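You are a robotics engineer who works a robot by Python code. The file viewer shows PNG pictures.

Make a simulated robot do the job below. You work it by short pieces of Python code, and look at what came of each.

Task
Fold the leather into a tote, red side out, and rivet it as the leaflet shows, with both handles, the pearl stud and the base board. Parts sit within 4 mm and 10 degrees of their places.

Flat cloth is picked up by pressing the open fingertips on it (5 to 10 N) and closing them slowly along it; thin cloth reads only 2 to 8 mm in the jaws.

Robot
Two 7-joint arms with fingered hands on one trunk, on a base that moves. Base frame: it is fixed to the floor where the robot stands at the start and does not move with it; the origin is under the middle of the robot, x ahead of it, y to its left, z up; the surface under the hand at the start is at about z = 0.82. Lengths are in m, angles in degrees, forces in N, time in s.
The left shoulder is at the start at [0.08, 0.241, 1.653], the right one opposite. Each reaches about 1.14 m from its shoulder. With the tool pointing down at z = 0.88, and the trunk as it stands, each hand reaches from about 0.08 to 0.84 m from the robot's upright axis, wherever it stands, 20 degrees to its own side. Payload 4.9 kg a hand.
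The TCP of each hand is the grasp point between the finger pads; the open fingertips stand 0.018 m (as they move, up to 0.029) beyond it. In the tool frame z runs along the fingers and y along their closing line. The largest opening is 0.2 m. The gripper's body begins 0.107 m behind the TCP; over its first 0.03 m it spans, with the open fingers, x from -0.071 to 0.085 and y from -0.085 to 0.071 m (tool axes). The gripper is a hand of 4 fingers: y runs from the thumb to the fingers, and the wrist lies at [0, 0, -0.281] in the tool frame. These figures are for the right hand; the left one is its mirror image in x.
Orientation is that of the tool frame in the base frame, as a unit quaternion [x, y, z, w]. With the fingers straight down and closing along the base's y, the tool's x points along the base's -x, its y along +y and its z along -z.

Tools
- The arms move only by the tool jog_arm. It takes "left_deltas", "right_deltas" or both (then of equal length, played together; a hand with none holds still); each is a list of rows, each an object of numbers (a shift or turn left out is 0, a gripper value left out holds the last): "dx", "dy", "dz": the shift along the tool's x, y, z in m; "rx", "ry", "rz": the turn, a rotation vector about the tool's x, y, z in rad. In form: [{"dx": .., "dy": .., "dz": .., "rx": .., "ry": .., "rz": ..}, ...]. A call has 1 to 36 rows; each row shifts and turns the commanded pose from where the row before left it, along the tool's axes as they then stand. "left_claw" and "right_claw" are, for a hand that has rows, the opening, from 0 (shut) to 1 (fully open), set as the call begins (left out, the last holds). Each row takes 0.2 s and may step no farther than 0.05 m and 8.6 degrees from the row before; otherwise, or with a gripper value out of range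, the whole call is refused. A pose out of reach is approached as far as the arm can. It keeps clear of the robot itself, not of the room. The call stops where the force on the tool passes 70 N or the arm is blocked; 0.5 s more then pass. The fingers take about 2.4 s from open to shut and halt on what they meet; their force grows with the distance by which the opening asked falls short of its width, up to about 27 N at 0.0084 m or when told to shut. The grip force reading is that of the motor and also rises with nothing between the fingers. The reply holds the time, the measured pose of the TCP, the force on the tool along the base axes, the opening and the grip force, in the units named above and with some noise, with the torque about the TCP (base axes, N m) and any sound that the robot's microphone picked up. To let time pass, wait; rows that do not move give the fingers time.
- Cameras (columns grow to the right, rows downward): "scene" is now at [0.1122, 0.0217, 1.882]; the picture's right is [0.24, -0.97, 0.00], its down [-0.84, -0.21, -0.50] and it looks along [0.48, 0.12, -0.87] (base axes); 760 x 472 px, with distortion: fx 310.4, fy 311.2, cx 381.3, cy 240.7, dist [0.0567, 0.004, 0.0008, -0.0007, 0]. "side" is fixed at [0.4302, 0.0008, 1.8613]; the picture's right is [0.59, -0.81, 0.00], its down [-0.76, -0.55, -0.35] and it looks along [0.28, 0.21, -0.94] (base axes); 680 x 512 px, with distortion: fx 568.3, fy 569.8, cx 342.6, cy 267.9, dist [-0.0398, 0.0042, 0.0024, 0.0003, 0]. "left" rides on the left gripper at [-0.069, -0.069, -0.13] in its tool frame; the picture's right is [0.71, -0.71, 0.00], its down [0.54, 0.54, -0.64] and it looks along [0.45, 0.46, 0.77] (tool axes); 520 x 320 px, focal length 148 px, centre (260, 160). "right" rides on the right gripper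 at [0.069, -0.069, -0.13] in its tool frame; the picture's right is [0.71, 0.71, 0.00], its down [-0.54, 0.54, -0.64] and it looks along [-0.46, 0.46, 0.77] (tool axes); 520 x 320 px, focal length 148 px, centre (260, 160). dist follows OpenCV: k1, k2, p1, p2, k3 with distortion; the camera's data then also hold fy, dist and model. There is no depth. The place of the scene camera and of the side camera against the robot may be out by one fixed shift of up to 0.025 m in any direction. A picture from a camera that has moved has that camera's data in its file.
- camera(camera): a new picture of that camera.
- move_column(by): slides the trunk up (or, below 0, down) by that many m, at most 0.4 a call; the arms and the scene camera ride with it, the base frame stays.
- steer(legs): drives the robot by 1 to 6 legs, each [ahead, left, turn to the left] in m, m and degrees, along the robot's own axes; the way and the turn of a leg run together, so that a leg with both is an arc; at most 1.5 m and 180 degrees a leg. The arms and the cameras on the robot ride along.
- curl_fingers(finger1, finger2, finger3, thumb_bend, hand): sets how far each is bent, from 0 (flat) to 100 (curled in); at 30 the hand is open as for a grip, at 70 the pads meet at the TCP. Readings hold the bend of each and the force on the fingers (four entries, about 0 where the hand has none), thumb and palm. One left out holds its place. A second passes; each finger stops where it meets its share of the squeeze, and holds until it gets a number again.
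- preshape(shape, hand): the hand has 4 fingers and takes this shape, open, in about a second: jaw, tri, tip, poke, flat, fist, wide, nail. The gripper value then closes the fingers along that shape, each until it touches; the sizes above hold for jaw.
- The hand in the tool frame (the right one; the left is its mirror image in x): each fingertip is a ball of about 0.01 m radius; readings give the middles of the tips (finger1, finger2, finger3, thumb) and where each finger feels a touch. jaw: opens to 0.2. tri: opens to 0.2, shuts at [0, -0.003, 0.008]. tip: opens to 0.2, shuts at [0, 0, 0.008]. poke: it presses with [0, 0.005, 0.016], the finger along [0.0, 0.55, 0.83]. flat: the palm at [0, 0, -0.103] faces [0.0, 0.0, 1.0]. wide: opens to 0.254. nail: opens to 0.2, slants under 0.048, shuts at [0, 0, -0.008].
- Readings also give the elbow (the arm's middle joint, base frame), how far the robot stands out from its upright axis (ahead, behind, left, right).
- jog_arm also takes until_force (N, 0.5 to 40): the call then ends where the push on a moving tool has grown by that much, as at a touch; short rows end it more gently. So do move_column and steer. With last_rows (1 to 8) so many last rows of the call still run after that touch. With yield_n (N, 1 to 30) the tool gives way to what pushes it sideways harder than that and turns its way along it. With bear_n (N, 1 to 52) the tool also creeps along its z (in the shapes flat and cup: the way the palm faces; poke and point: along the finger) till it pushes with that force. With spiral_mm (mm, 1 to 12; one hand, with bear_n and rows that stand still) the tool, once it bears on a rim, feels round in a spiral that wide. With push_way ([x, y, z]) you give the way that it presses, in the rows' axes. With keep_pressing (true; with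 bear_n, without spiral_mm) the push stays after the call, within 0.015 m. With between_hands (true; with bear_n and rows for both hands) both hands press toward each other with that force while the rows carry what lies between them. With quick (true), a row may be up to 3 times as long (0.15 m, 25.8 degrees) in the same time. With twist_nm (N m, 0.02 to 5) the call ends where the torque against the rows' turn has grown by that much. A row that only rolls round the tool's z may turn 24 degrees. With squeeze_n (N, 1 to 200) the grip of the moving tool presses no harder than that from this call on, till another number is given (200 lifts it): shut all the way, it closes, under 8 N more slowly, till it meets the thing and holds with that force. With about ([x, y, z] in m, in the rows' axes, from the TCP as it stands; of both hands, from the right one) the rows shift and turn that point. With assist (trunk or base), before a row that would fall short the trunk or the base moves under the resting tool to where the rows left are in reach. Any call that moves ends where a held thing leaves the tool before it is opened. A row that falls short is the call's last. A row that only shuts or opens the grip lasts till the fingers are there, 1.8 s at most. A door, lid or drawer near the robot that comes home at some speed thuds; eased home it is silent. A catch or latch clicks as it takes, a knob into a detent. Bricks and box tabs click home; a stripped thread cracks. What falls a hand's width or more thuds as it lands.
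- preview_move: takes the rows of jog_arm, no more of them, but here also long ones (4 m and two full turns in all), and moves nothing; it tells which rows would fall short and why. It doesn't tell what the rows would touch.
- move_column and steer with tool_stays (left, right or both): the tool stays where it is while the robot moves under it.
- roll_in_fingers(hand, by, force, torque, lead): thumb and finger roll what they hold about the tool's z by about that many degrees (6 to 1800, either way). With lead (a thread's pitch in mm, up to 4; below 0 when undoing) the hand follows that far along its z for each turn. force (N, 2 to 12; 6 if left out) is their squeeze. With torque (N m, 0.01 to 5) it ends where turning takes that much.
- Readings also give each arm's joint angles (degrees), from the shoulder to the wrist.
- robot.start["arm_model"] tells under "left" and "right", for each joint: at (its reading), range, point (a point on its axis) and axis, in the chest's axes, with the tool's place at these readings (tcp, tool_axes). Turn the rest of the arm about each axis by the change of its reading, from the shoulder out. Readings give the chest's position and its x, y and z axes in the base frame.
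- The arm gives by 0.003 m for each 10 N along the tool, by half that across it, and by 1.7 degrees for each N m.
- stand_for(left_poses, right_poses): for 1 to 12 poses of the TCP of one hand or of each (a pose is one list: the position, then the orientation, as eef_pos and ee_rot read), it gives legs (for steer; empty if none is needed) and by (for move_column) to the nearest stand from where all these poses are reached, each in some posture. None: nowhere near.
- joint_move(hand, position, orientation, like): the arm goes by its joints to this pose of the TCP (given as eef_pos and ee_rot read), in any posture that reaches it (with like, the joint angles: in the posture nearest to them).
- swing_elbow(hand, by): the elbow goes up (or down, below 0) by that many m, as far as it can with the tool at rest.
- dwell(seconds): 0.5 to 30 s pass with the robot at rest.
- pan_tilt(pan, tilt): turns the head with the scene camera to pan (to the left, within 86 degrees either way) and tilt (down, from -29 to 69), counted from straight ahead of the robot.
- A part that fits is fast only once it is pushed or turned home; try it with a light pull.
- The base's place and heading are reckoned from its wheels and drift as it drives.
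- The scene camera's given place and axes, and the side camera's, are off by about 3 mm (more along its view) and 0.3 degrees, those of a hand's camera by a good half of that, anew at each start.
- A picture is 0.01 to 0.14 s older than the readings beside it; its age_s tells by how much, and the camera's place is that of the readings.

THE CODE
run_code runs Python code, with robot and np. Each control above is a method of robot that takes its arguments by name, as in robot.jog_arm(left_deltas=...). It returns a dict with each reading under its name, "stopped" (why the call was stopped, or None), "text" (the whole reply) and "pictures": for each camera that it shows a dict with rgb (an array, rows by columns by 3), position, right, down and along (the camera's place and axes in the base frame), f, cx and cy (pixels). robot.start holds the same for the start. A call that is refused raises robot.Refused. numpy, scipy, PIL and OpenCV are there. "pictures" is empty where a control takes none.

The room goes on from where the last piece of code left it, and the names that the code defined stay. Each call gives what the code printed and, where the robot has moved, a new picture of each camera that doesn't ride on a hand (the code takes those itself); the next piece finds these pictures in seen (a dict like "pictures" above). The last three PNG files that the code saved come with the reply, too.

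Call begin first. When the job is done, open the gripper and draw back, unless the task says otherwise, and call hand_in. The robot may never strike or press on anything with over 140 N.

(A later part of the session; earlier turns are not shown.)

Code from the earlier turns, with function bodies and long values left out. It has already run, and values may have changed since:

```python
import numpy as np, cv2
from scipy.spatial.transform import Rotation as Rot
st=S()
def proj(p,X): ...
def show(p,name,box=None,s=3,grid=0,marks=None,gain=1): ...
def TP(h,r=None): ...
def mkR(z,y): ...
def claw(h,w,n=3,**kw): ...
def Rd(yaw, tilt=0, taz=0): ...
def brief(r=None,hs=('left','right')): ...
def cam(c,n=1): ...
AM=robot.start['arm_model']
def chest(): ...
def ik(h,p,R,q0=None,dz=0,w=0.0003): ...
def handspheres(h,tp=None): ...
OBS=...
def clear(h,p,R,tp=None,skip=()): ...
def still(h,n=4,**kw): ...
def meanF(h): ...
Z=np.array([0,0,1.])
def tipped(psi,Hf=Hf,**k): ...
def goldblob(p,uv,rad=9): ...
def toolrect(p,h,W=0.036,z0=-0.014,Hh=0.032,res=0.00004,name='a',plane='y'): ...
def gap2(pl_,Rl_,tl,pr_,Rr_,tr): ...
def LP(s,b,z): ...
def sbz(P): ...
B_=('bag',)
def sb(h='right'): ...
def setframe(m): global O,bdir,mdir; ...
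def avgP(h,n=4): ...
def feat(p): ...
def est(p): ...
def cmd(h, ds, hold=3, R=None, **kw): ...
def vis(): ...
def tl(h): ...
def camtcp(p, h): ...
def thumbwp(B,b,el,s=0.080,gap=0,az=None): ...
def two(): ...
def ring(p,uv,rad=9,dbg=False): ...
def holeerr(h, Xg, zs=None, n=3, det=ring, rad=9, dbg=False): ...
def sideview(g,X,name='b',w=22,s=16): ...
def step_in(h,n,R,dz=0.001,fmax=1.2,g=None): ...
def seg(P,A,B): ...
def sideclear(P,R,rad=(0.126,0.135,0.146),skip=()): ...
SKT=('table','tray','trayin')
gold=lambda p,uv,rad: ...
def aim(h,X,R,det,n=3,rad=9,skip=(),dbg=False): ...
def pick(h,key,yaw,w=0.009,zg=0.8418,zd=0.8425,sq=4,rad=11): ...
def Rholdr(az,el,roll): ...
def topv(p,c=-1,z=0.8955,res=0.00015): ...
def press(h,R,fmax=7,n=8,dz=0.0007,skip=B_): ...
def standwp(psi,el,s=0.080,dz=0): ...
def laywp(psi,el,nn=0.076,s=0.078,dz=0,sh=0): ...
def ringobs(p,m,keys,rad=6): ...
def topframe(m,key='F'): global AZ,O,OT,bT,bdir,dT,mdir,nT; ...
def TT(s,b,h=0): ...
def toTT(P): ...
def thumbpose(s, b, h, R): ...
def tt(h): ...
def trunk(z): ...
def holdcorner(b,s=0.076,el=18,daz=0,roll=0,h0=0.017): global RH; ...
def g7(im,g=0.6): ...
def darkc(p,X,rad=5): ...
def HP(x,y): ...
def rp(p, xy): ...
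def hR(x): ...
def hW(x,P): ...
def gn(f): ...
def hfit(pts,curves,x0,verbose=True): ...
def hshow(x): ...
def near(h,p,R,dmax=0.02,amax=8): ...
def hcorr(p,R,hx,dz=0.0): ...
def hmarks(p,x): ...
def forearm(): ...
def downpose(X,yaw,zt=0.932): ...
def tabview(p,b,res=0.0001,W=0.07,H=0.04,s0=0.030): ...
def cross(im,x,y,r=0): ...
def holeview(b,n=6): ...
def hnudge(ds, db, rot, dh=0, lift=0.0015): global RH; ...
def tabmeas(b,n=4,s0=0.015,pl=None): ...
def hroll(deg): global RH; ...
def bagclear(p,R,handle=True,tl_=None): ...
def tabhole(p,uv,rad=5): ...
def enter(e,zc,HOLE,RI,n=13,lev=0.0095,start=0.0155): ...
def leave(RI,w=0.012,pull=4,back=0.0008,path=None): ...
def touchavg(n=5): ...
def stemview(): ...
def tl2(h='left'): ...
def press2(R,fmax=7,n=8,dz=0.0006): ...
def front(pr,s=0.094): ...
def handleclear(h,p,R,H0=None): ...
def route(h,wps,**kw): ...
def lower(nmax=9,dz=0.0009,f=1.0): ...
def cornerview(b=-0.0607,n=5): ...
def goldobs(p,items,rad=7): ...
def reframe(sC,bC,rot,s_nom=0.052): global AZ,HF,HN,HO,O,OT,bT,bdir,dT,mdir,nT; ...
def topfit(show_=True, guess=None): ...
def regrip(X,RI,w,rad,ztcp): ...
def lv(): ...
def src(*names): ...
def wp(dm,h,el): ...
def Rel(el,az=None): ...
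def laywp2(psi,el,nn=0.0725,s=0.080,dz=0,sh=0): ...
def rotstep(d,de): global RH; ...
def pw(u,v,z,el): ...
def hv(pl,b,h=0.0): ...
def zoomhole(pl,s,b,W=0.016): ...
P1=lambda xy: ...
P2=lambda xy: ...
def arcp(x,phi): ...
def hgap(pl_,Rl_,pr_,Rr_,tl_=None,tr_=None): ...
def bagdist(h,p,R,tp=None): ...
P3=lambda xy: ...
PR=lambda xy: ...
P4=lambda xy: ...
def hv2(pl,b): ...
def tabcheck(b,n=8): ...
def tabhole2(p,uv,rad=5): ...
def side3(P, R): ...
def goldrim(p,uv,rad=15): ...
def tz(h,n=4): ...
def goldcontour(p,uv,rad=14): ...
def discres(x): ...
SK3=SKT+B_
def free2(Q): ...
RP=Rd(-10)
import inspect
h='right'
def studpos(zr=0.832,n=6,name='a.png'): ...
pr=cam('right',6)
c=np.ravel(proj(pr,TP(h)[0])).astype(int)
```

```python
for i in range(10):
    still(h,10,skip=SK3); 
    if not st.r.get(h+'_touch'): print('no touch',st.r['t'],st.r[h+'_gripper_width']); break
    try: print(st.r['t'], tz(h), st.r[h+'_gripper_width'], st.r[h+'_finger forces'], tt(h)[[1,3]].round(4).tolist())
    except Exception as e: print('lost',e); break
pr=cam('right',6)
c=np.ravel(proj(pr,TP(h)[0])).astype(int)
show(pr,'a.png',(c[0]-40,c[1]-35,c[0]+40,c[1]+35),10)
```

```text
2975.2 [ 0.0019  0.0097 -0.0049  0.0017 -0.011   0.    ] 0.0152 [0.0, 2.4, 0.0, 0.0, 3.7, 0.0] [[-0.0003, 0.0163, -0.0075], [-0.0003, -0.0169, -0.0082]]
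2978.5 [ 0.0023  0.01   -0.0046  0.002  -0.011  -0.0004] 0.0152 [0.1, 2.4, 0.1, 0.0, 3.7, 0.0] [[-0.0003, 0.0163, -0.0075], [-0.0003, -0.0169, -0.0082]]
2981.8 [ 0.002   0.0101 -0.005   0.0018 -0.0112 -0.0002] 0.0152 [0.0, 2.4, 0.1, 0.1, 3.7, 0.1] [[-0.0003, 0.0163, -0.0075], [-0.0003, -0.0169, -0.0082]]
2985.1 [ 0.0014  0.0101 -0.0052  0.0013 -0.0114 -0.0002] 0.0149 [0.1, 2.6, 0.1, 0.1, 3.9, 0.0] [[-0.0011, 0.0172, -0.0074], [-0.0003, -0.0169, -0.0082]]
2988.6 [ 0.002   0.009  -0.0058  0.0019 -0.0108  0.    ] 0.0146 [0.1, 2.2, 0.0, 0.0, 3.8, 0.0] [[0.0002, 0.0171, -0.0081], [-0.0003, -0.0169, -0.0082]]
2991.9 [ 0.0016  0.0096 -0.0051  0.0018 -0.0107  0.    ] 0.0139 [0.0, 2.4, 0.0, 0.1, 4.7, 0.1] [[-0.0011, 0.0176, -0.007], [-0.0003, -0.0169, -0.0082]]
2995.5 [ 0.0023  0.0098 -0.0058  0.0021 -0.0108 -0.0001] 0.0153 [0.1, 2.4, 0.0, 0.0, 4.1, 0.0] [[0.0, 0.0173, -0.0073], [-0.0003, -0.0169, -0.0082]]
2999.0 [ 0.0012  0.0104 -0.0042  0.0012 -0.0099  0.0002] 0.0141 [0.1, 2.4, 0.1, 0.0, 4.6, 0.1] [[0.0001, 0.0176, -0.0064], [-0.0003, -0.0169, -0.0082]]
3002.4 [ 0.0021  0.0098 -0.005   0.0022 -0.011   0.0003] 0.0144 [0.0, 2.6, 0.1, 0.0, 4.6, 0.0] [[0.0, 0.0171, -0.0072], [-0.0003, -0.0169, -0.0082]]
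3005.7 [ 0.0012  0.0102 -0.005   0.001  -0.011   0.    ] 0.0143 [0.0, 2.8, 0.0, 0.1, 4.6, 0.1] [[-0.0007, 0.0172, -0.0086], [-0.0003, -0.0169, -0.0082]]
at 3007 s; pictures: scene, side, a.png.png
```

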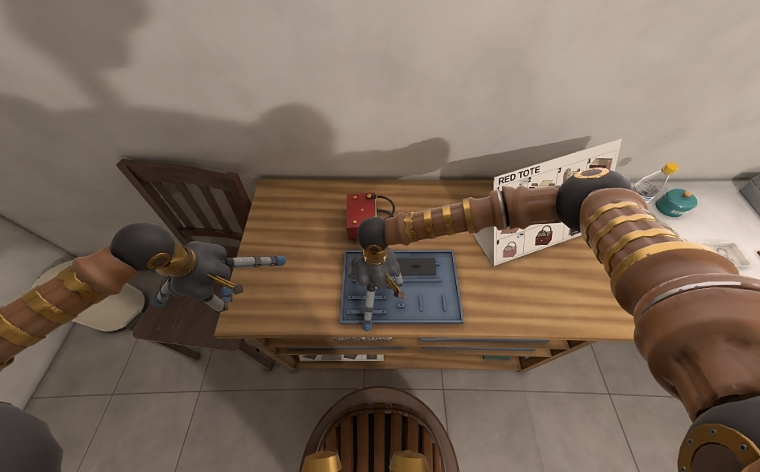

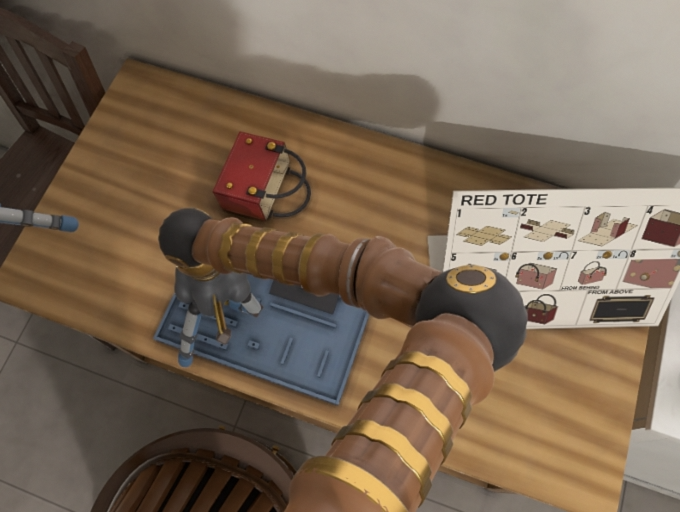

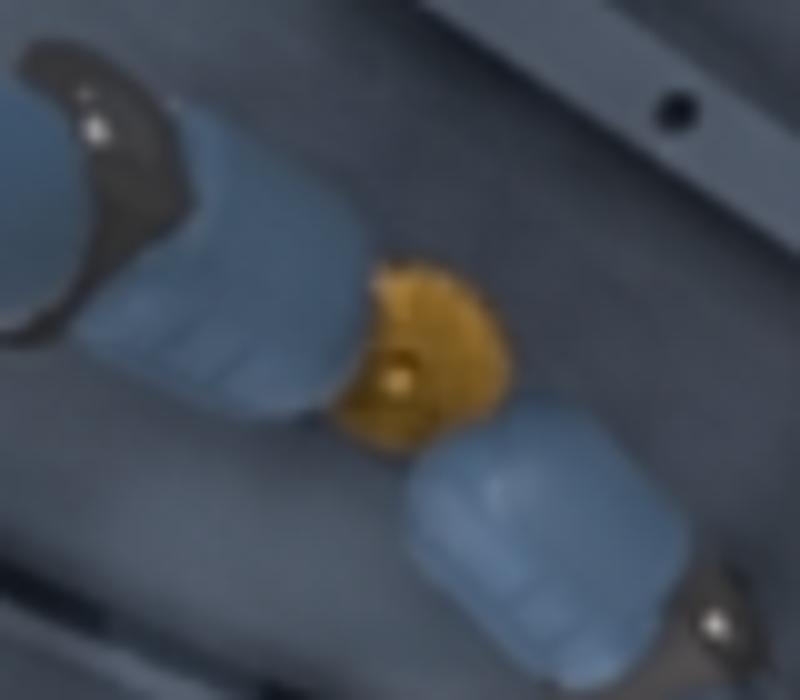

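```python
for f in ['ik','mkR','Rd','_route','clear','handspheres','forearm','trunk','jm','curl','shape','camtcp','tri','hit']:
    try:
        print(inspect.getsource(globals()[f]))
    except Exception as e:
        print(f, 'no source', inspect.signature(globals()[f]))
brief(); print(OBS.keys(), SK3, B_, SKT)
```

```text
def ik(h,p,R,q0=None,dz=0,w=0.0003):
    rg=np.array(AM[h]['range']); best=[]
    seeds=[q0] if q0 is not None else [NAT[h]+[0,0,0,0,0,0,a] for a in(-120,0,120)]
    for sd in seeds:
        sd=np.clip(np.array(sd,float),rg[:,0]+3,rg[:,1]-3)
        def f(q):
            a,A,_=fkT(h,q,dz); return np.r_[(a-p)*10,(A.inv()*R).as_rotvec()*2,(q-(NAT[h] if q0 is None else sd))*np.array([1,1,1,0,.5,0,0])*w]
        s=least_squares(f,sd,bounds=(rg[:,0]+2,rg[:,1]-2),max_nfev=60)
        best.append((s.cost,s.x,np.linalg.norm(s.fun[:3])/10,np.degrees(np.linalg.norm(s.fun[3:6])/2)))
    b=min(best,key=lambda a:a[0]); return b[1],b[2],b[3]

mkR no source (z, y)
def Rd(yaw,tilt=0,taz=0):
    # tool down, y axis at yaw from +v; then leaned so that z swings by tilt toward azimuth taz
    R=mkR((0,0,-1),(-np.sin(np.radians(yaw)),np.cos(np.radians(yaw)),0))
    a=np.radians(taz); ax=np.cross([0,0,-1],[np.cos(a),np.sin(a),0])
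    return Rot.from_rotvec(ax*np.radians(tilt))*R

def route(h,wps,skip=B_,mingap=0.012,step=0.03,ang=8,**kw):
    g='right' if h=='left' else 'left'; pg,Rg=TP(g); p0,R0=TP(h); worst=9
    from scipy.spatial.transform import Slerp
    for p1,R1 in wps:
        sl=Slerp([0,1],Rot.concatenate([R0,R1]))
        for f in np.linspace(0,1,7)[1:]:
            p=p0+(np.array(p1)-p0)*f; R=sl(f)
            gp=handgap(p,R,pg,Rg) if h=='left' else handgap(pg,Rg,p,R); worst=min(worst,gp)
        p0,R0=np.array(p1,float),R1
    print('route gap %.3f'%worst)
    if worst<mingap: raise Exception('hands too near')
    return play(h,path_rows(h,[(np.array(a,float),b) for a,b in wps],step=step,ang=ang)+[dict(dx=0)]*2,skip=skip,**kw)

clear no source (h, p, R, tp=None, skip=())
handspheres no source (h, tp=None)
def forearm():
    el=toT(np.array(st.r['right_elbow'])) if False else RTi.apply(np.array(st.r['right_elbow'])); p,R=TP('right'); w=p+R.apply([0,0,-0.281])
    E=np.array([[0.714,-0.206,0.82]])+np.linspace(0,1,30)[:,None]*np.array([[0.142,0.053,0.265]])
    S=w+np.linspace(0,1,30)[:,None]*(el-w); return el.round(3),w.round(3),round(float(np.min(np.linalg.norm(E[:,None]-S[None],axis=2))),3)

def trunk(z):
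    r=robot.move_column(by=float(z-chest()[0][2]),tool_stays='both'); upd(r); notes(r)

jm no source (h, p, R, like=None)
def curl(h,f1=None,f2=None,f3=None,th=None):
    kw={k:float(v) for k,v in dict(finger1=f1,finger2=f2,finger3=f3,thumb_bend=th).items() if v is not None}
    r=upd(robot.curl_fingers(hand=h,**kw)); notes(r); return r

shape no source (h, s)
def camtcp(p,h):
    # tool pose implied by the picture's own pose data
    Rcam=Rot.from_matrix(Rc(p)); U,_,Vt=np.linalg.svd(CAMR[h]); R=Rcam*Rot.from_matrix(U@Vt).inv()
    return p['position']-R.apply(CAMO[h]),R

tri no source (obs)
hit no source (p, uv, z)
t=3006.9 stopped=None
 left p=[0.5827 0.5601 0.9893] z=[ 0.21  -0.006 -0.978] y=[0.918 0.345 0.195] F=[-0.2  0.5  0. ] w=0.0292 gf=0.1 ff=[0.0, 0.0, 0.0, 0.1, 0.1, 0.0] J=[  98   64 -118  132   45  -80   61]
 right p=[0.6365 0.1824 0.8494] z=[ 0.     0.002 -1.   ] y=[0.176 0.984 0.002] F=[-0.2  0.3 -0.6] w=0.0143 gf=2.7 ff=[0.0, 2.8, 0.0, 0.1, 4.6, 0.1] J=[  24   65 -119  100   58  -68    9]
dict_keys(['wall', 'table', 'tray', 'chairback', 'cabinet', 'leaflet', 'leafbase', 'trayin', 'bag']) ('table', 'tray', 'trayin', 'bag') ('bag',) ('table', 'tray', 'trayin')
at 3007 s; pictures: none, as the robot has not moved
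```

```python
print(AM['right']['range'],AM['left']['range'], chest()[0])
dzc=None
def Rrh(az,el):  # right: z horizontal toward azimuth az (from +v, toward -u positive), lowered by el; x horizontal
    return Rot.from_euler('z',az,degrees=True)*Rot.from_euler('x',90-el,degrees=True)*Rd(0)
CR=np.array([0.002,-0.0005,-0.0025]); AR=np.array([0,-0.232,-0.972])
def leftfor(pr_,Rr_,depth=-0.003,sgn=1,AR=AR,CR=CR):
    zl=Rr_.apply(AR); yl=-Rr_.apply([1,0,0])*sgn; Rl=mkR(zl,yl); return pr_+Rr_.apply(CR)-zl*depth,Rl
qr=np.array(st.r['right_joint angles']); ql=np.array(st.r['left_joint angles'])
print(ik('right',*TP('right'),q0=qr)); 
for P in [(0.66,0.15,1.02),(0.66,0.10,1.02),(0.66,0.05,1.02)]:
  for az in (0,-15,15):
    for el in (0,13,25):
        Rr_=Rrh(az,el); pl_,Rl_=leftfor(np.array(P),Rr_)
        a=ik('right',np.array(P),Rr_,q0=qr); b=ik('left',pl_,Rl_,q0=ql)
        print(P,az,el,'R',a[0].round(0),round(a[1],4),'L',b[0].round(0),round(b[1],4))
```

```text
[[-107.0, 107.0], [-66.0, 124.0], [-147.0, 147.0], [2.0, 147.0], [-164.0, 164.0], [-115.0, 115.0], [-172.0, 172.0]] [[-107.0, 107.0], [-66.0, 124.0], [-147.0, 147.0], [2.0, 147.0], [-164.0, 164.0], [-115.0, 115.0], [-172.0, 172.0]] [0.1352 0.1688 1.5075]
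(array([  22.9787,   65.1784, -118.7427,   98.8523,   58.737 ,  -68.3671,    8.9109]), np.float64(9.365067634781162e-08), np.float64(4.2853970454996966e-05))
(0.66, 0.15, 1.02) 0 0 R [  68.   49. -120.   91.  154.  -51. -119.] 0.0 L [  74.   36. -109.  100.  109.  -54.    6.] 0.0
(0.66, 0.15, 1.02) 0 13 R [  68.   55. -119.  100.  139.  -41. -102.] 0.0 L [  77.   30. -108.   91.  122.  -61.   -8.] 0.0
(0.66, 0.15, 1.02) 0 25 R [  65.   62. -119.  107.  123.  -33.  -82.] 0.0 L [  74.   25. -105.   82.  133.  -69.  -20.] 0.0
(0.66, 0.15, 1.02) -15 0 R [  79.   48. -128.  100.  159.  -35. -126.] 0.0 L [  59.   42. -101.   90.  121.  -65.   -3.] 0.0
(0.66, 0.15, 1.02) -15 13 R [  77.   53. -127.  109.  134.  -23.  -98.] 0.0 L [  57.   38. -100.   80.  133.  -71.  -15.] 0.0
(0.66, 0.15, 1.02) -15 25 R [  67.   65. -128.  115.  107.  -12.  -62.] 0.0 L [ 53.  36. -99.  70. 145. -79. -24.] 0.0
(0.66, 0.15, 1.02) 15 0 R [  57.   50. -112.   79.  151.  -68. -116.] 0.0 L [  87.   36. -122.  109.  100.  -37.   15.] 0.0
(0.66, 0.15, 1.02) 15 13 R [  58.   55. -112.   89.  139.  -58. -104.] 0.0 L [  94.   29. -124.  100.  119.  -45.   -8.] 0.0
(0.66, 0.15, 1.02) 15 25 R [  58.   61. -113.   97.  127.  -52.  -91.] 0.0 L [  97.   23. -124.   91.  133.  -55.  -24.] 0.0
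(0.66, 0.1, 1.02) 0 0 R [  71.   52. -121.   89.  156.  -55. -120.] 0.0 L [  69.   35. -108.  100.  107.  -50.    9.] 0.0
(0.66, 0.1, 1.02) 0 13 R [  72.   57. -120.   98.  142.  -45. -105.] 0.0 L [  72.   27. -106.   91.  120.  -57.   -7.] 0.0
(0.66, 0.1, 1.02) 0 25 R [  69.   63. -120.  106.  127.  -38.  -88.] 0.0 L [  69.   23. -103.   82.  133.  -65.  -20.] 0.0
(0.66, 0.1, 1.02) -15 0 R [  57.   72. -145.   99.   43.   47.    6.] 0.0 L [  53.   42. -101.   89.  120.  -60.   -1.] 0.0
(0.66, 0.1, 1.02) -15 13 R [  55.   80. -145.  108.   52.   33.    2.] 0.0 L [ 52.  38. -99.  80. 134. -67. -15.] 0.0
(0.66, 0.1, 1.02) -15 25 R [  74.   65. -127.  114.  117.  -19.  -74.] 0.0 L [ 47.  35. -98.  70. 147. -74. -25.] 0.0
(0.66, 0.1, 1.02) 15 0 R [  60.   52. -113.   78.  152.  -72. -117.] 0.0 L [  81.   34. -121.  108.   94.  -33.   20.] 0.0
(0.66, 0.1, 1.02) 15 13 R [  62.   57. -114.   88.  141.  -63. -107.] 0.0 L [  91.   26. -124.  100.  116.  -41.   -7.] 0.0
(0.66, 0.1, 1.02) 15 25 R [  62.   62. -114.   96.  130.  -55.  -95.] 0.0 L [  94.   20. -125.   91.  131.  -51.  -24.] 0.0
(0.66, 0.05, 1.02) 0 0 R [  74.   54. -121.   87.  157.  -61. -121.] 0.0 L [  61.   34. -106.   99.  105.  -45.   12.] 0.0
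(0.66, 0.05, 1.02) 0 13 R [  75.   59. -120.   97.  144.  -50. -108.] 0.0 L [  64.   26. -104.   90.  120.  -52.   -7.] 0.0
(0.66, 0.05, 1.02) 0 25 R [  73.   65. -120.  104.  131.  -43.  -93.] 0.0 L [  60.   23. -101.   81.  135.  -59.  -22.] 0.0
(0.66, 0.05, 1.02) -15 0 R [  62.   73. -145.   97.   35.   49.   13.] 0.0 L [ 47.  42. -99.  88. 121. -56.  -0.] 0.0
(0.66, 0.05, 1.02) -15 13 R [  61.   81. -145.  106.   40.   35.   11.] 0.0 L [ 45.  38. -98.  79. 135. -62. -15.] 0.0
(0.66, 0.05, 1.02) -15 25 R [  57.   88. -145.  113.   51.   23.    6.] 0.0 L [ 40.  36. -96.  69. 150. -70. -27.] 0.0
(0.66, 0.05, 1.02) 15 0 R [  63.   54. -114.   76.  153.  -77. -118.] 0.0 L [  74.   31. -119.  107.   87.  -30.   27.] 0.0
(0.66, 0.05, 1.02) 15 13 R [  65.   59. -114.   86.  143.  -67. -109.] 0.0 L [  87.   21. -123.   99.  111.  -39.   -4.] 0.0
(0.66, 0.05, 1.02) 15 25 R [  66.   64. -114.   95.  132.  -60.  -99.] 0.0 L [  92.   16. -124.   90.  128.  -49.  -23.] 0.0
at 3007 s; pictures: none, as the robot has not moved
```

```python
PH=np.array([0.635,0.15,1.015])
q=qr.copy()
wpsR=[]
for el,az,z in [(90,-10,0.87),(80,-6,0.89),(68,0,0.91),(56,5,0.93),(44,5,0.95),(32,5,0.97),(22,5,0.99),(13,5,1.015)]:
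    p=np.r_[0.635,0.182-(90-el)/77*0.032,z]; R=Rrh(az,el); q,e1,e2=ik('right',p,R,q0=q); wpsR.append((p,R)); print(el,q.round(0),round(e1,4),clear('right',p,R,tt('right')))
pl_,Rl_=leftfor(PH,Rrh(5,13)); print(pl_,Rl_.as_matrix().round(2))
print(hgap(pl_,Rl_,PH,Rrh(5,13),tt('left'),tt('right')), clear('left',pl_,Rl_,tt('left')))
zl=Rl_.apply([0,0,1])
q=ql.copy()
from scipy.spatial.transform import Slerp
sl=Slerp([0,1],Rot.concatenate([TP('left')[1],Rl_]))
for f in np.linspace(0,1,7):
    p=TP('left')[0]*(1-f)+f*(pl_-zl*0.17+Z*0.03); q,e1,e2=ik('left',p,sl(f),q0=q); print(f.round(2),q.round(0),round(e1,4),clear('left',p,sl(f),tt('left')))
```

```text
90 [  24.   66. -118.  101.   59.  -70.    9.] 0.0 {'wall': 0.3142858955114238, 'table': 0.041699999999999994, 'tray': 0.029618375461989775, 'chairback': 0.4591448970358583, 'cabinet': 0.7207183570395808, 'leaflet': 0.3159884192660149, 'leafbase': 0.31141846876534307, 'trayin': 0.019700000000000016, 'bag': 0.025285895511423816, 'other': 0.16416043936340552}
80 [  31.   69. -120.  107.   58.  -60.    5.] 0.0 {'wall': 0.31306286594661653, 'table': 0.06166657705662685, 'tray': 0.04864076937212909, 'chairback': 0.47341559259322585, 'cabinet': 0.6882138711494464, 'leaflet': 0.3033291750043307, 'leafbase': 0.3179283043534368, 'trayin': 0.03664076937212909, 'bag': 0.024062865946616573, 'other': 0.1727244479932909}
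68 [  38.   72. -123.  110.   62.  -46.   -7.] 0.0 {'wall': 0.3122, 'table': 0.07954539092069184, 'tray': 0.06354539092069185, 'chairback': 0.4856435843593721, 'cabinet': 0.6490270603084124, 'leaflet': 0.2714249554693641, 'leafbase': 0.30606265848732184, 'trayin': 0.05154539092069185, 'bag': 0.023240654185751095, 'other': 0.1831398643699352}
56 [  44.   73. -125.  110.   76.  -33.  -28.] 0.0 {'wall': 0.31242517302767187, 'table': 0.09001035016001734, 'tray': 0.07401035016001735, 'chairback': 0.4800357563425964, 'cabinet': 0.5933620461018286, 'leaflet': 0.22343788657432428, 'leafbase': 0.293732208640574, 'trayin': 0.06201035016001735, 'bag': 0.02942893756150701, 'other': 0.20196584346797142}
44 [  51.   71. -126.  108.   98.  -27.  -53.] 0.0 {'wall': 0.31234003092502577, 'table': 0.10059486549250306, 'tray': 0.08459486549250307, 'chairback': 0.48577019874863253, 'cabinet': 0.5412587038020759, 'leaflet': 0.1876133899660855, 'leafbase': 0.2742429084771713, 'trayin': 0.07259486549250307, 'bag': 0.042075634510447345, 'other': 0.2231526802518569}
32 [  58.   66. -125.  105.  121.  -30.  -81.] 0.0 {'wall': 0.31227160315559516, 'table': 0.10416963372960807, 'tray': 0.08816963372960808, 'chairback': 0.4913294165888395, 'cabinet': 0.49687611358196143, 'leaflet': 0.15749310401815858, 'leafbase': 0.25874563056674427, 'trayin': 0.07616963372960808, 'bag': 0.05768365732224336, 'other': 0.23693078674369228}
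22 [  62.   62. -124.  102.  136.  -36.  -98.] 0.0 {'wall': 0.312229530627202, 'table': 0.11086254072688849, 'tray': 0.0948625407268885, 'chairback': 0.4958041016065357, 'cabinet': 0.46818149668207637, 'leaflet': 0.13737893989223943, 'leafbase': 0.2437300061106058, 'trayin': 0.0828625407268885, 'bag': 0.0747422322136234, 'other': 0.2492718168799299}
13 [  65.   59. -123.   99.  146.  -42. -109.] 0.0 {'wall': 0.31220444407708786, 'table': 0.12510005249230313, 'tray': 0.10910005249230316, 'chairback': 0.4996955790960919, 'cabinet': 0.45004353858757223, 'leaflet': 0.12454681556294782, 'leafbase': 0.22230211022611157, 'trayin': 0.09710005249230316, 'bag': 0.09727781393439308, 'other': 0.2578120759016958}
[0.6335 0.1443 1.0151] [[-0.    1.    0.09]
 [ 0.01  0.09 -1.  ]
 [-1.    0.   -0.01]]
(0.0096, [0.0, 0.025, -0.008], [0.0, 0.017, -0.009]) {'wall': 0.3767464311100317, 'table': 0.0389525297109126, 'tray': 0.02295252971091262, 'chairback': 0.3203143471749058, 'cabinet': 0.7609883658259173, 'leaflet': 0.3450362737644801, 'leafbase': 0.3589479577591713, 'trayin': 0.010952529710912618, 'bag': 0.1302613748818843, 'other': -0.04262471291360167}
0.0 [  98.   64. -117.  132.   45.  -80.   61.] 0.0 {'wall': 0.43996196556639733, 'table': 0.16222294135111062, 'tray': 0.21401659238450263, 'chairback': 0.2547918296125368, 'cabinet': 1.033274374983375, 'leaflet': 0.6062057619458915, 'leafbase': 0.63388247056836, 'trayin': 0.21511133225374787, 'bag': 0.23691339378214663, 'other': 0.16603242180414285}
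0.17 [ 100.   65. -116.  130.   59.  -68.   53.] 0.0 {'wall': 0.43375320293120345, 'table': 0.13493374496452806, 'tray': 0.23433867333703715, 'chairback': 0.2577806697324226, 'cabinet': 1.000236998910924, 'leaflet': 0.5759741396160247, 'leafbase': 0.6201570243779502, 'trayin': 0.23101329489759737, 'bag': 0.24418151598815302, 'other': 0.14596528709672943}
0.33 [ 102.   64. -117.  126.   74.  -59.   41.] 0.0 {'wall': 0.42665574475138657, 'table': 0.11010871210917754, 'tray': 0.24773464946722412, 'chairback': 0.2637462311051245, 'cabinet': 0.9770217823295512, 'leaflet': 0.555380627486287, 'leafbase': 0.6165490566927596, 'trayin': 0.2518872616842243, 'bag': 0.2629130069536882, 'other': 0.1289003300144151}
0.5 [ 102.   62. -117.  121.   91.  -54.   26.] 0.0 {'wall': 0.41874124355926634, 'table': 0.08992429999736189, 'tray': 0.22840087163759903, 'chairback': 0.2736967123742707, 'cabinet': 0.9626436986820722, 'leaflet': 0.5431739649745232, 'leafbase': 0.6196856032949793, 'trayin': 0.22988561853936837, 'bag': 0.25798075156518413, 'other': 0.10964075900931926}
0.67 [ 101.   57. -118.  114.  108.  -55.   11.] 0.0 {'wall': 0.410134861478499, 'table': 0.0755866451288462, 'tray': 0.1913247835869599, 'chairback': 0.2887029385959193, 'cabinet': 0.9547253848616841, 'leaflet': 0.5373509006889451, 'leafbase': 0.6249723861313341, 'trayin': 0.2028251799315004, 'bag': 0.2301555645461707, 'other': 0.10207680829050635}
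0.83 [  99.   51. -119.  107.  123.  -59.   -3.] 0.0 {'wall': 0.40100707313532435, 'table': 0.06865704982736924, 'tray': 0.12214851300757816, 'chairback': 0.28719019957884706, 'cabinet': 0.9504599268914062, 'leaflet': 0.5345361955886764, 'leafbase': 0.5885214422870267, 'trayin': 0.13167103404494143, 'bag': 0.20583268541809954, 'other': 0.10066257593093157}
1.0 [  96.   44. -118.   98.  135.  -65.  -14.] 0.0 {'wall': 0.3915625009739083, 'table': 0.07021164949881568, 'tray': 0.06587994850954958, 'chairback': 0.2642710551407738, 'cabinet': 0.930901080478905, 'leaflet': 0.5075403730708924, 'leafbase': 0.5252485224843625, 'trayin': 0.06682531575885048, 'bag': 0.18324083561100335, 'other': 0.05888254556633234}
at 3007 s; pictures: none, as the robot has not moved
```

```python
claw('left',0.036,n=3,squeeze_n=200)
p0,R0=TP('left')
route('left',[((p0+pl_-zl*0.2+Z*0.03)/2+Z*0.01,sl(0.5)),(pl_-zl*0.2+Z*0.02,Rl_)],step=0.03,ang=7)
brief(); print(tz('right'))
route('right',wpsR[:1],skip=SK3,step=0.008); print(tz('right',2))
route('right',wpsR[1:4],skip=B_,step=0.012,ang=4); print(tz('right',2))
route('right',wpsR[4:],skip=B_,step=0.012,ang=3); print(tz('right',3))
brief(); print(forearm())
pl=cam('left',4); show(pl,'a.png',None,2)
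```

```text
route gap 0.088
t=3011.3 stopped=None
 left p=[0.6154 0.3456 1.0361] z=[ 0.094 -0.996 -0.012] y=[ 0.996  0.094 -0.003] F=[-0.2  0.5 -0.3] w=0.0351 gf=0.1 ff=[0.0, 0.0, 0.1, 0.0, 0.1, 0.1] J=[ 100   42 -116   96  131  -71  -13]
 right p=[0.6361 0.1825 0.8496] z=[ 0.002 -0.    -1.   ] y=[ 0.176  0.984 -0.   ] F=[-0.4  0.5 -0.9] w=0.0142 gf=3.3 ff=[0.0, 2.7, 0.1, 0.0, 4.7, 0.0] J=[  23   66 -120  100   59  -68   10]
[ 0.0022  0.0096 -0.0048  0.002  -0.0109  0.0003]
route gap 0.091
[ 0.0008  0.01   -0.0051  0.0008 -0.0113 -0.0006]
route gap 0.099
[ 0.0022  0.0096 -0.0049  0.0019 -0.0108 -0.0002]
route gap 0.139
[ 0.0008  0.0097 -0.0049  0.0011 -0.0106  0.0005]
t=3022.4 stopped=None
 left p=[0.6161 0.3455 1.0367] z=[ 0.094 -0.996 -0.009] y=[ 0.996  0.094 -0.001] F=[ 0.6 -0.8  0.3] w=0.0351 gf=0.0 ff=[0.0, 0.0, 0.0, 0.1, 0.0, 0.1] J=[ 100   42 -116   96  131  -71  -13]
 right p=[0.6355 0.1507 1.0152] z=[-0.077  0.972 -0.224] y=[-0.016  0.224  0.975] F=[-0.8 -0.3  0.4] w=0.0142 gf=2.7 ff=[0.0, 2.2, 0.0, 0.0, 4.9, 0.0] J=[  75   46 -115  100  123  -53  -93]
(array([ 0.331, -0.361,  1.182]), array([ 0.657, -0.122,  1.078]), 0.179)
at 3022 s; pictures: scene, side, a.png.png
```

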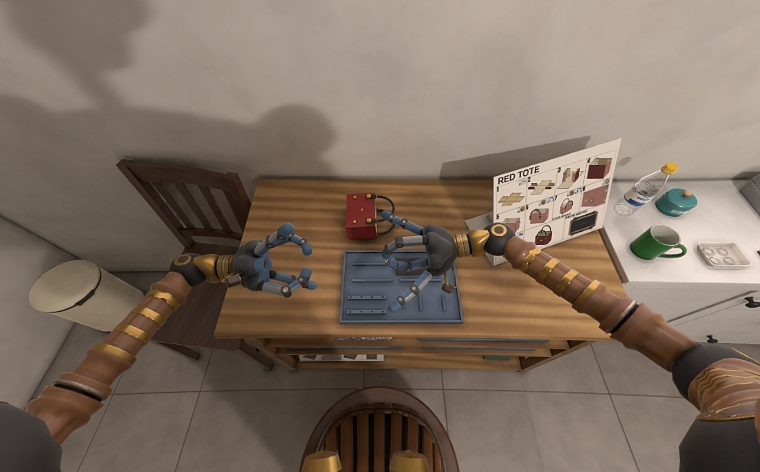

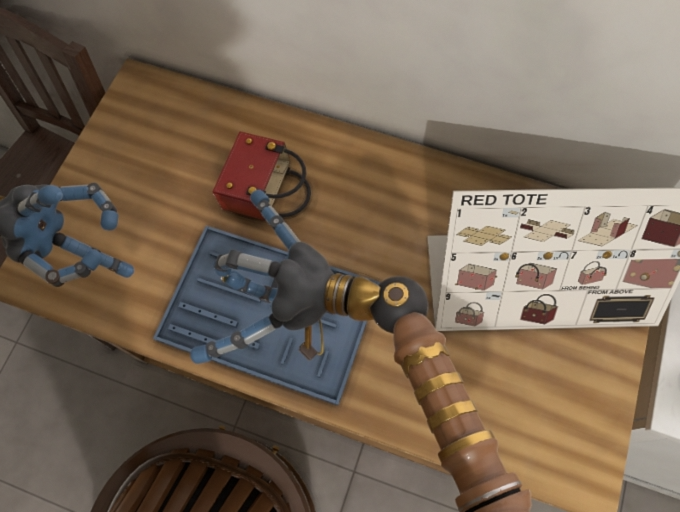

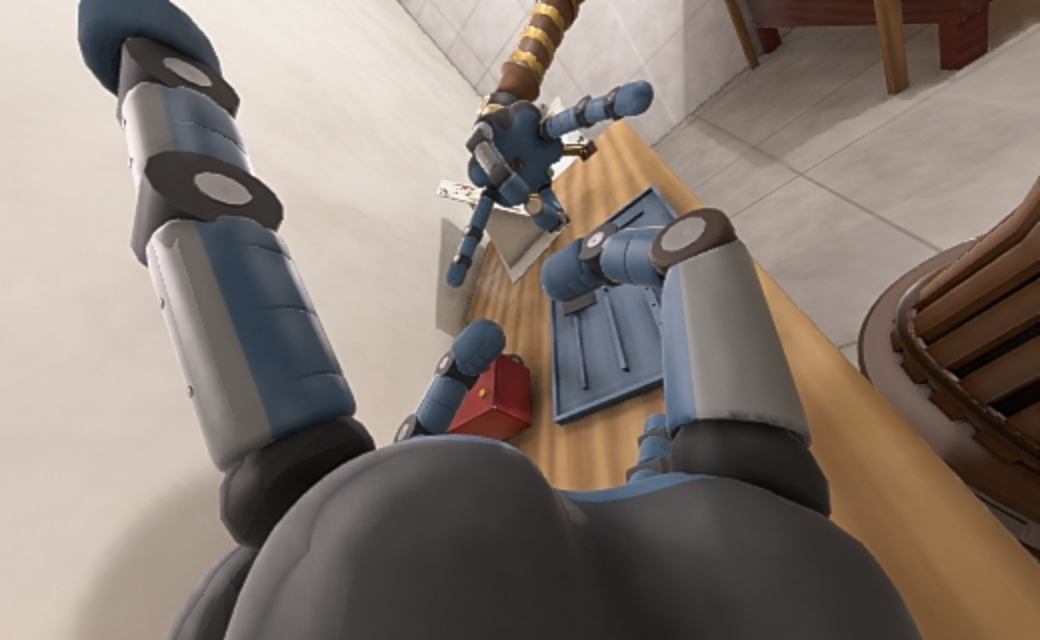

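```python
route('left',[(pl_-zl*0.04,Rl_)],step=0.02,mingap=-0.05)
print(hgap(*TP('left'),*TP('right'),tt('left'),tt('right')))
def studviews(C,a,n=8,names=('a.png','b.png'),draw=True):
    out=[]
    e1=np.cross(a,Z); e1/=np.linalg.norm(e1); e2=np.cross(a,e1); th=np.linspace(0,2*np.pi,13)[:-1]
    M=np.vstack([C+0.011*(np.cos(th)[:,None]*e1+np.sin(th)[:,None]*e2),C+a*0.001,C+a*0.010])
    for c,nm in zip(('left','right'),names):
        p=cam(c,n); uv=np.ravel(proj(p,C)).astype(int); box=(uv[0]-30,uv[1]-25,uv[0]+30,uv[1]+25); out.append((p,box))
        im=cv2.resize(g7(p['rgb'],0.75)[box[1]:box[3],box[0]:box[2]],None,fx=16,fy=16,interpolation=cv2.INTER_CUBIC)
        if draw:
            for q in proj(p,M): cv2.circle(im,(int((q[0]-box[0]+0.5)*16),int((q[1]-box[1]+0.5)*16)),3,(0,255,0),-1)
        show(im,nm,s=1)
    return out
p,R=TP('right'); C0=p+R.apply(CR); a0=R.apply(AR)
V=studviews(C0,a0); print([v[1] for v in V]); print(tz('right',2))
```

```text
route gap 0.036
(0.0343, [0.0, 0.028, -0.008], [0.0, 0.017, -0.009])
[(np.int64(228), np.int64(109), np.int64(288), np.int64(159)), (np.int64(230), np.int64(126), np.int64(290), np.int64(176))]
[ 0.002   0.01   -0.0052  0.002  -0.0105  0.0004]
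at 3026 s; pictures: scene, side, a.png.png, b.png.png
```

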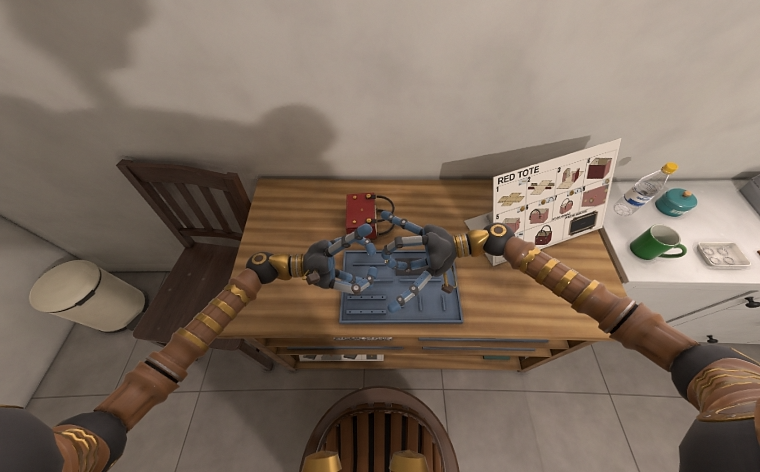

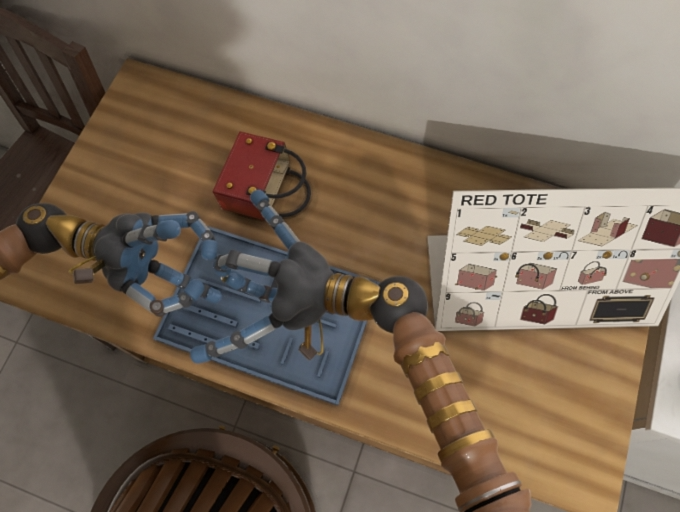

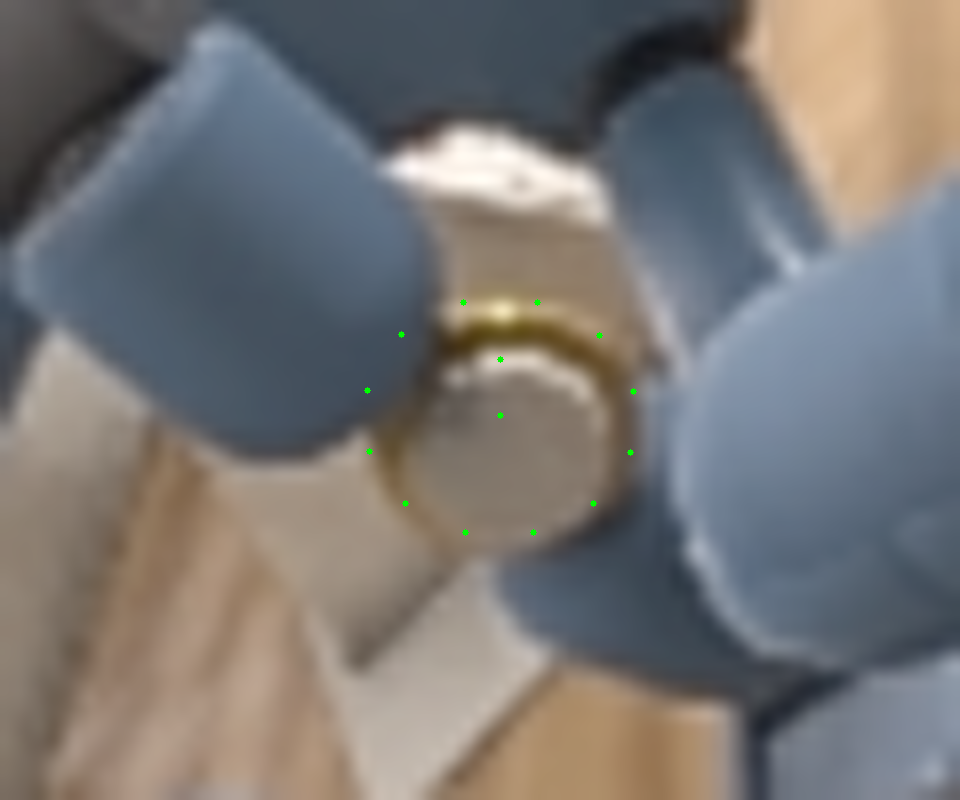

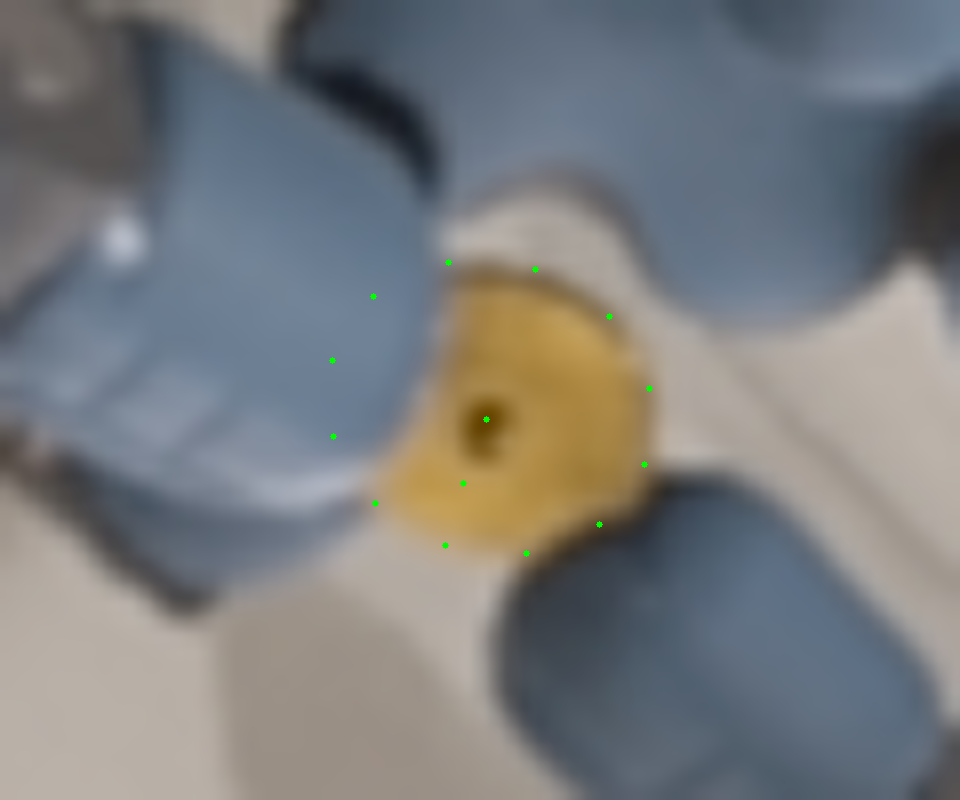

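```python
pr=cam('right',16); box=V[1][1]
I=pr['rgb'][box[1]:box[3],box[0]:box[2]].astype(np.float32)
sub=I[12:40,18:46]
g=sub.sum(2); g=(g-np.percentile(g,8))/(np.percentile(g,70)-np.percentile(g,8)); 
im=np.clip(g,0,1.3)/1.3*255
im=cv2.resize(np.dstack([im]*3).astype(np.uint8),None,fx=28,fy=28,interpolation=cv2.INTER_CUBIC)
rb=(sub[...,0]-sub[...,2]); rb=np.clip((rb+30)/150,0,1)*255
im2=cv2.resize(np.dstack([rb]*3).astype(np.uint8),None,fx=28,fy=28,interpolation=cv2.INTER_CUBIC)
show(np.hstack([im,im2]),'a.png',s=1); print(tz('right',2))
```

```text
[ 0.0024  0.0102 -0.0045  0.0016 -0.0107  0.0004]
at 3027 s; pictures: scene, side, a.png.png
```

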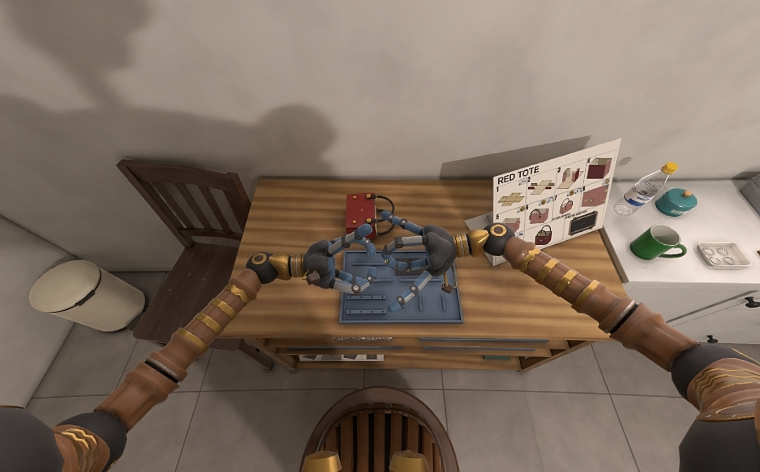

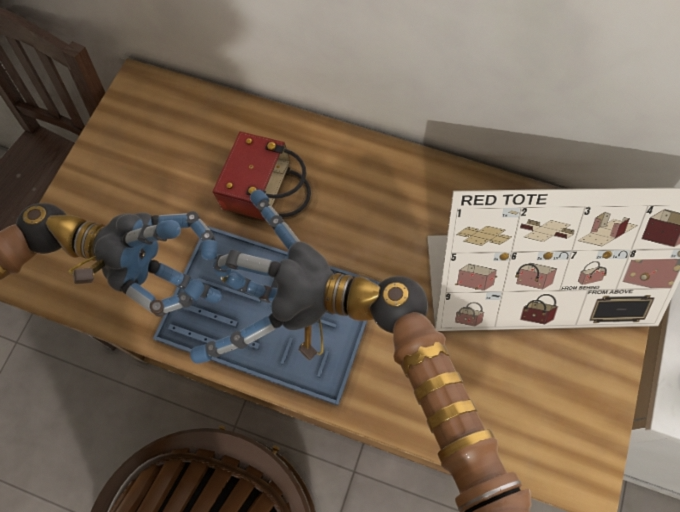

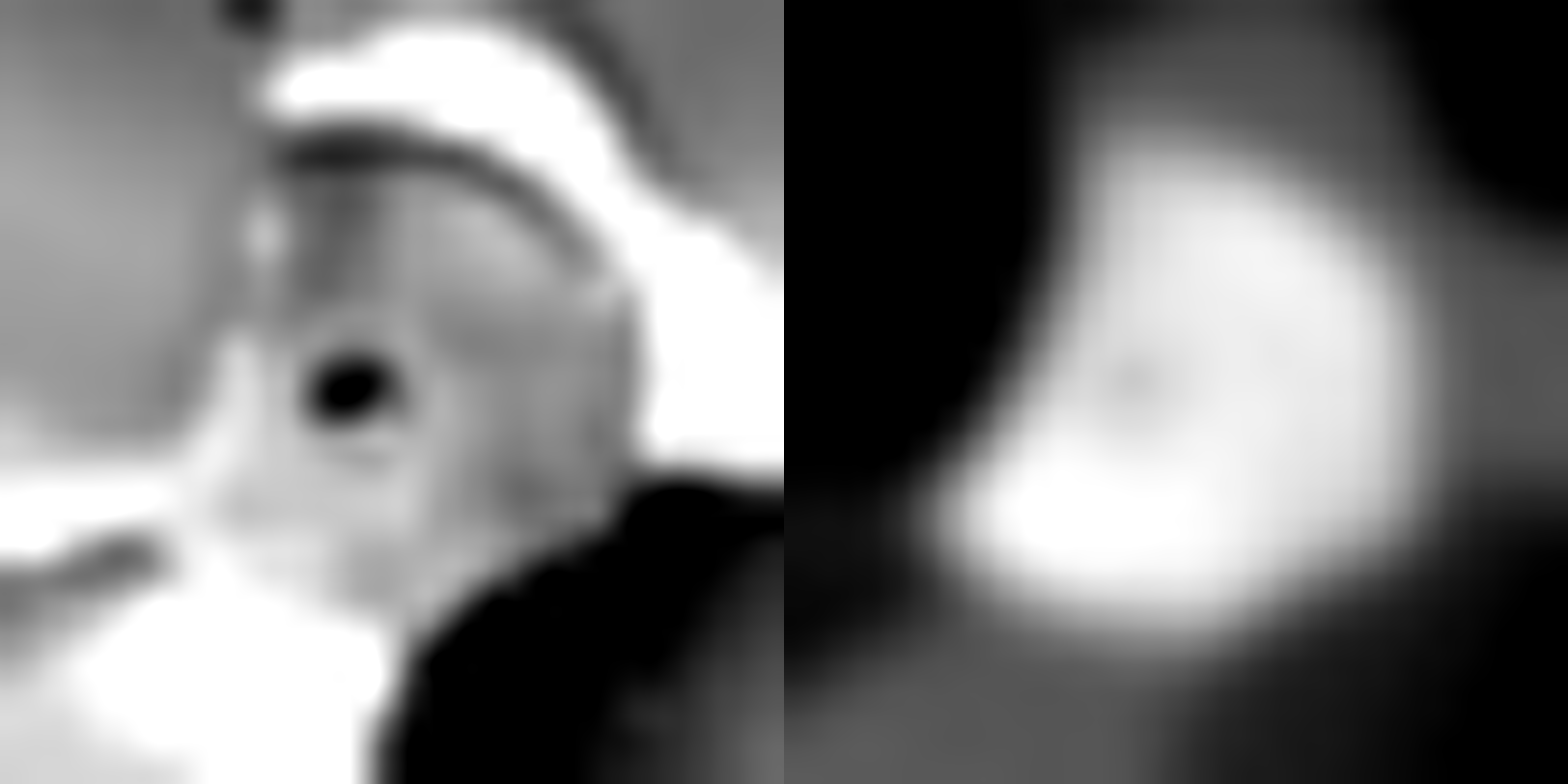

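```python
AR2=np.array([0.24,-0.215,-0.947]); AR2/=np.linalg.norm(AR2)
p,R=TP('right'); C0=p+R.apply(CR); a0=R.apply(AR2); d0=R.apply([0,0.972,-0.232])
yl=np.cross(a0,d0); yl/=np.linalg.norm(yl); yl*=np.sign(yl[0])
RL=mkR(a0,yl); print(RL.as_matrix().round(2))
PL=C0+a0*0.0035
tpl=tt('left').copy(); tps=tpl.copy(); tps[0]=[np.sign(tpl[0,0])*0.122,0,0.003]; tps[2]=[np.sign(tpl[2,0])*0.122,0,0.003]
print(hgap(PL,RL,p,R,tpl,tt('right')),hgap(PL,RL,p,R,tps,tt('right')))
P_,r_=handspheres('left',tps); Q_,s_=handspheres('right',tt('right')); Pw=RL.apply(P_)+PL; Qw=R.apply(Q_)+p
D=np.linalg.norm(Pw[:,None]-Qw[None],axis=2)-np.array(r_)[:,None]-np.array(s_)[None]
far=np.linalg.norm(P_[:,:2],axis=1)>0.05; print('outer gap',D[far].min().round(4))
print(ik('left',PL,RL,q0=np.array(st.r['left_joint angles'])), clear('left',PL,RL,tps))
route('left',[(PL-a0*0.04,RL)],step=0.01,ang=4,mingap=-0.1)
route('left',[(PL-a0*0.018,RL)],step=0.008,ang=4,mingap=-0.1)
V=studviews(C0,a0); brief(); print(tz('right',2), tt('left').round(4))
```

```text
[[-0.    0.99 -0.16]
 [-0.   -0.16 -0.99]
 [-1.   -0.    0.  ]]
(0.0104, [0.0, 0.029, -0.008], [0.0, -0.017, -0.008]) (0.0104, [0.0, 0.029, -0.008], [0.0, -0.017, -0.008])
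outer gap 0.0255
(array([  69.4797,   32.1358, -104.3289,   86.8209,  125.8508,  -69.0674,  -10.8924]), np.float64(7.678634583881873e-06), np.float64(0.003061764454738691)) {'wall': 0.3602741888623163, 'table': 0.06269952566086205, 'tray': 0.046699525660862065, 'chairback': 0.2676923525710747, 'cabinet': 0.7520137640347736, 'leaflet': 0.33310787715993617, 'leafbase': 0.3473006085083157, 'trayin': 0.03469952566086206, 'bag': 0.11866679152643562, 'other': 0.010398501638134864}
route gap 0.032
route gap 0.019
t=3030.0 stopped=None
 left p=[0.6381 0.1622 1.0153] z=[-0.157 -0.988 -0.001] y=[ 0.988 -0.157 -0.001] F=[ 0.2  0.3 -0.3] w=0.0351 gf=0.1 ff=[0.0, 0.0, 0.1, 0.0, 0.0, 0.0] J=[  72   32 -105   87  125  -70  -11]
 right p=[0.6374 0.1516 1.0151] z=[-0.077  0.972 -0.224] y=[-0.016  0.224  0.975] F=[ 0.5 -0.   0.1] w=0.0142 gf=3.2 ff=[0.0, 2.0, 0.1, 0.0, 4.9, 0.0] J=[  74   46 -115  100  123  -53  -93]
[ 0.0014  0.0106 -0.0049  0.0012 -0.0107  0.    ] [[-0.1456  0.0001 -0.0138]
 [-0.0005  0.0285 -0.0084]
 [ 0.1457  0.0001 -0.0129]
 [ 0.0005 -0.0278 -0.009 ]]
at 3031 s; pictures: scene, side, a.png.png, b.png.png
```

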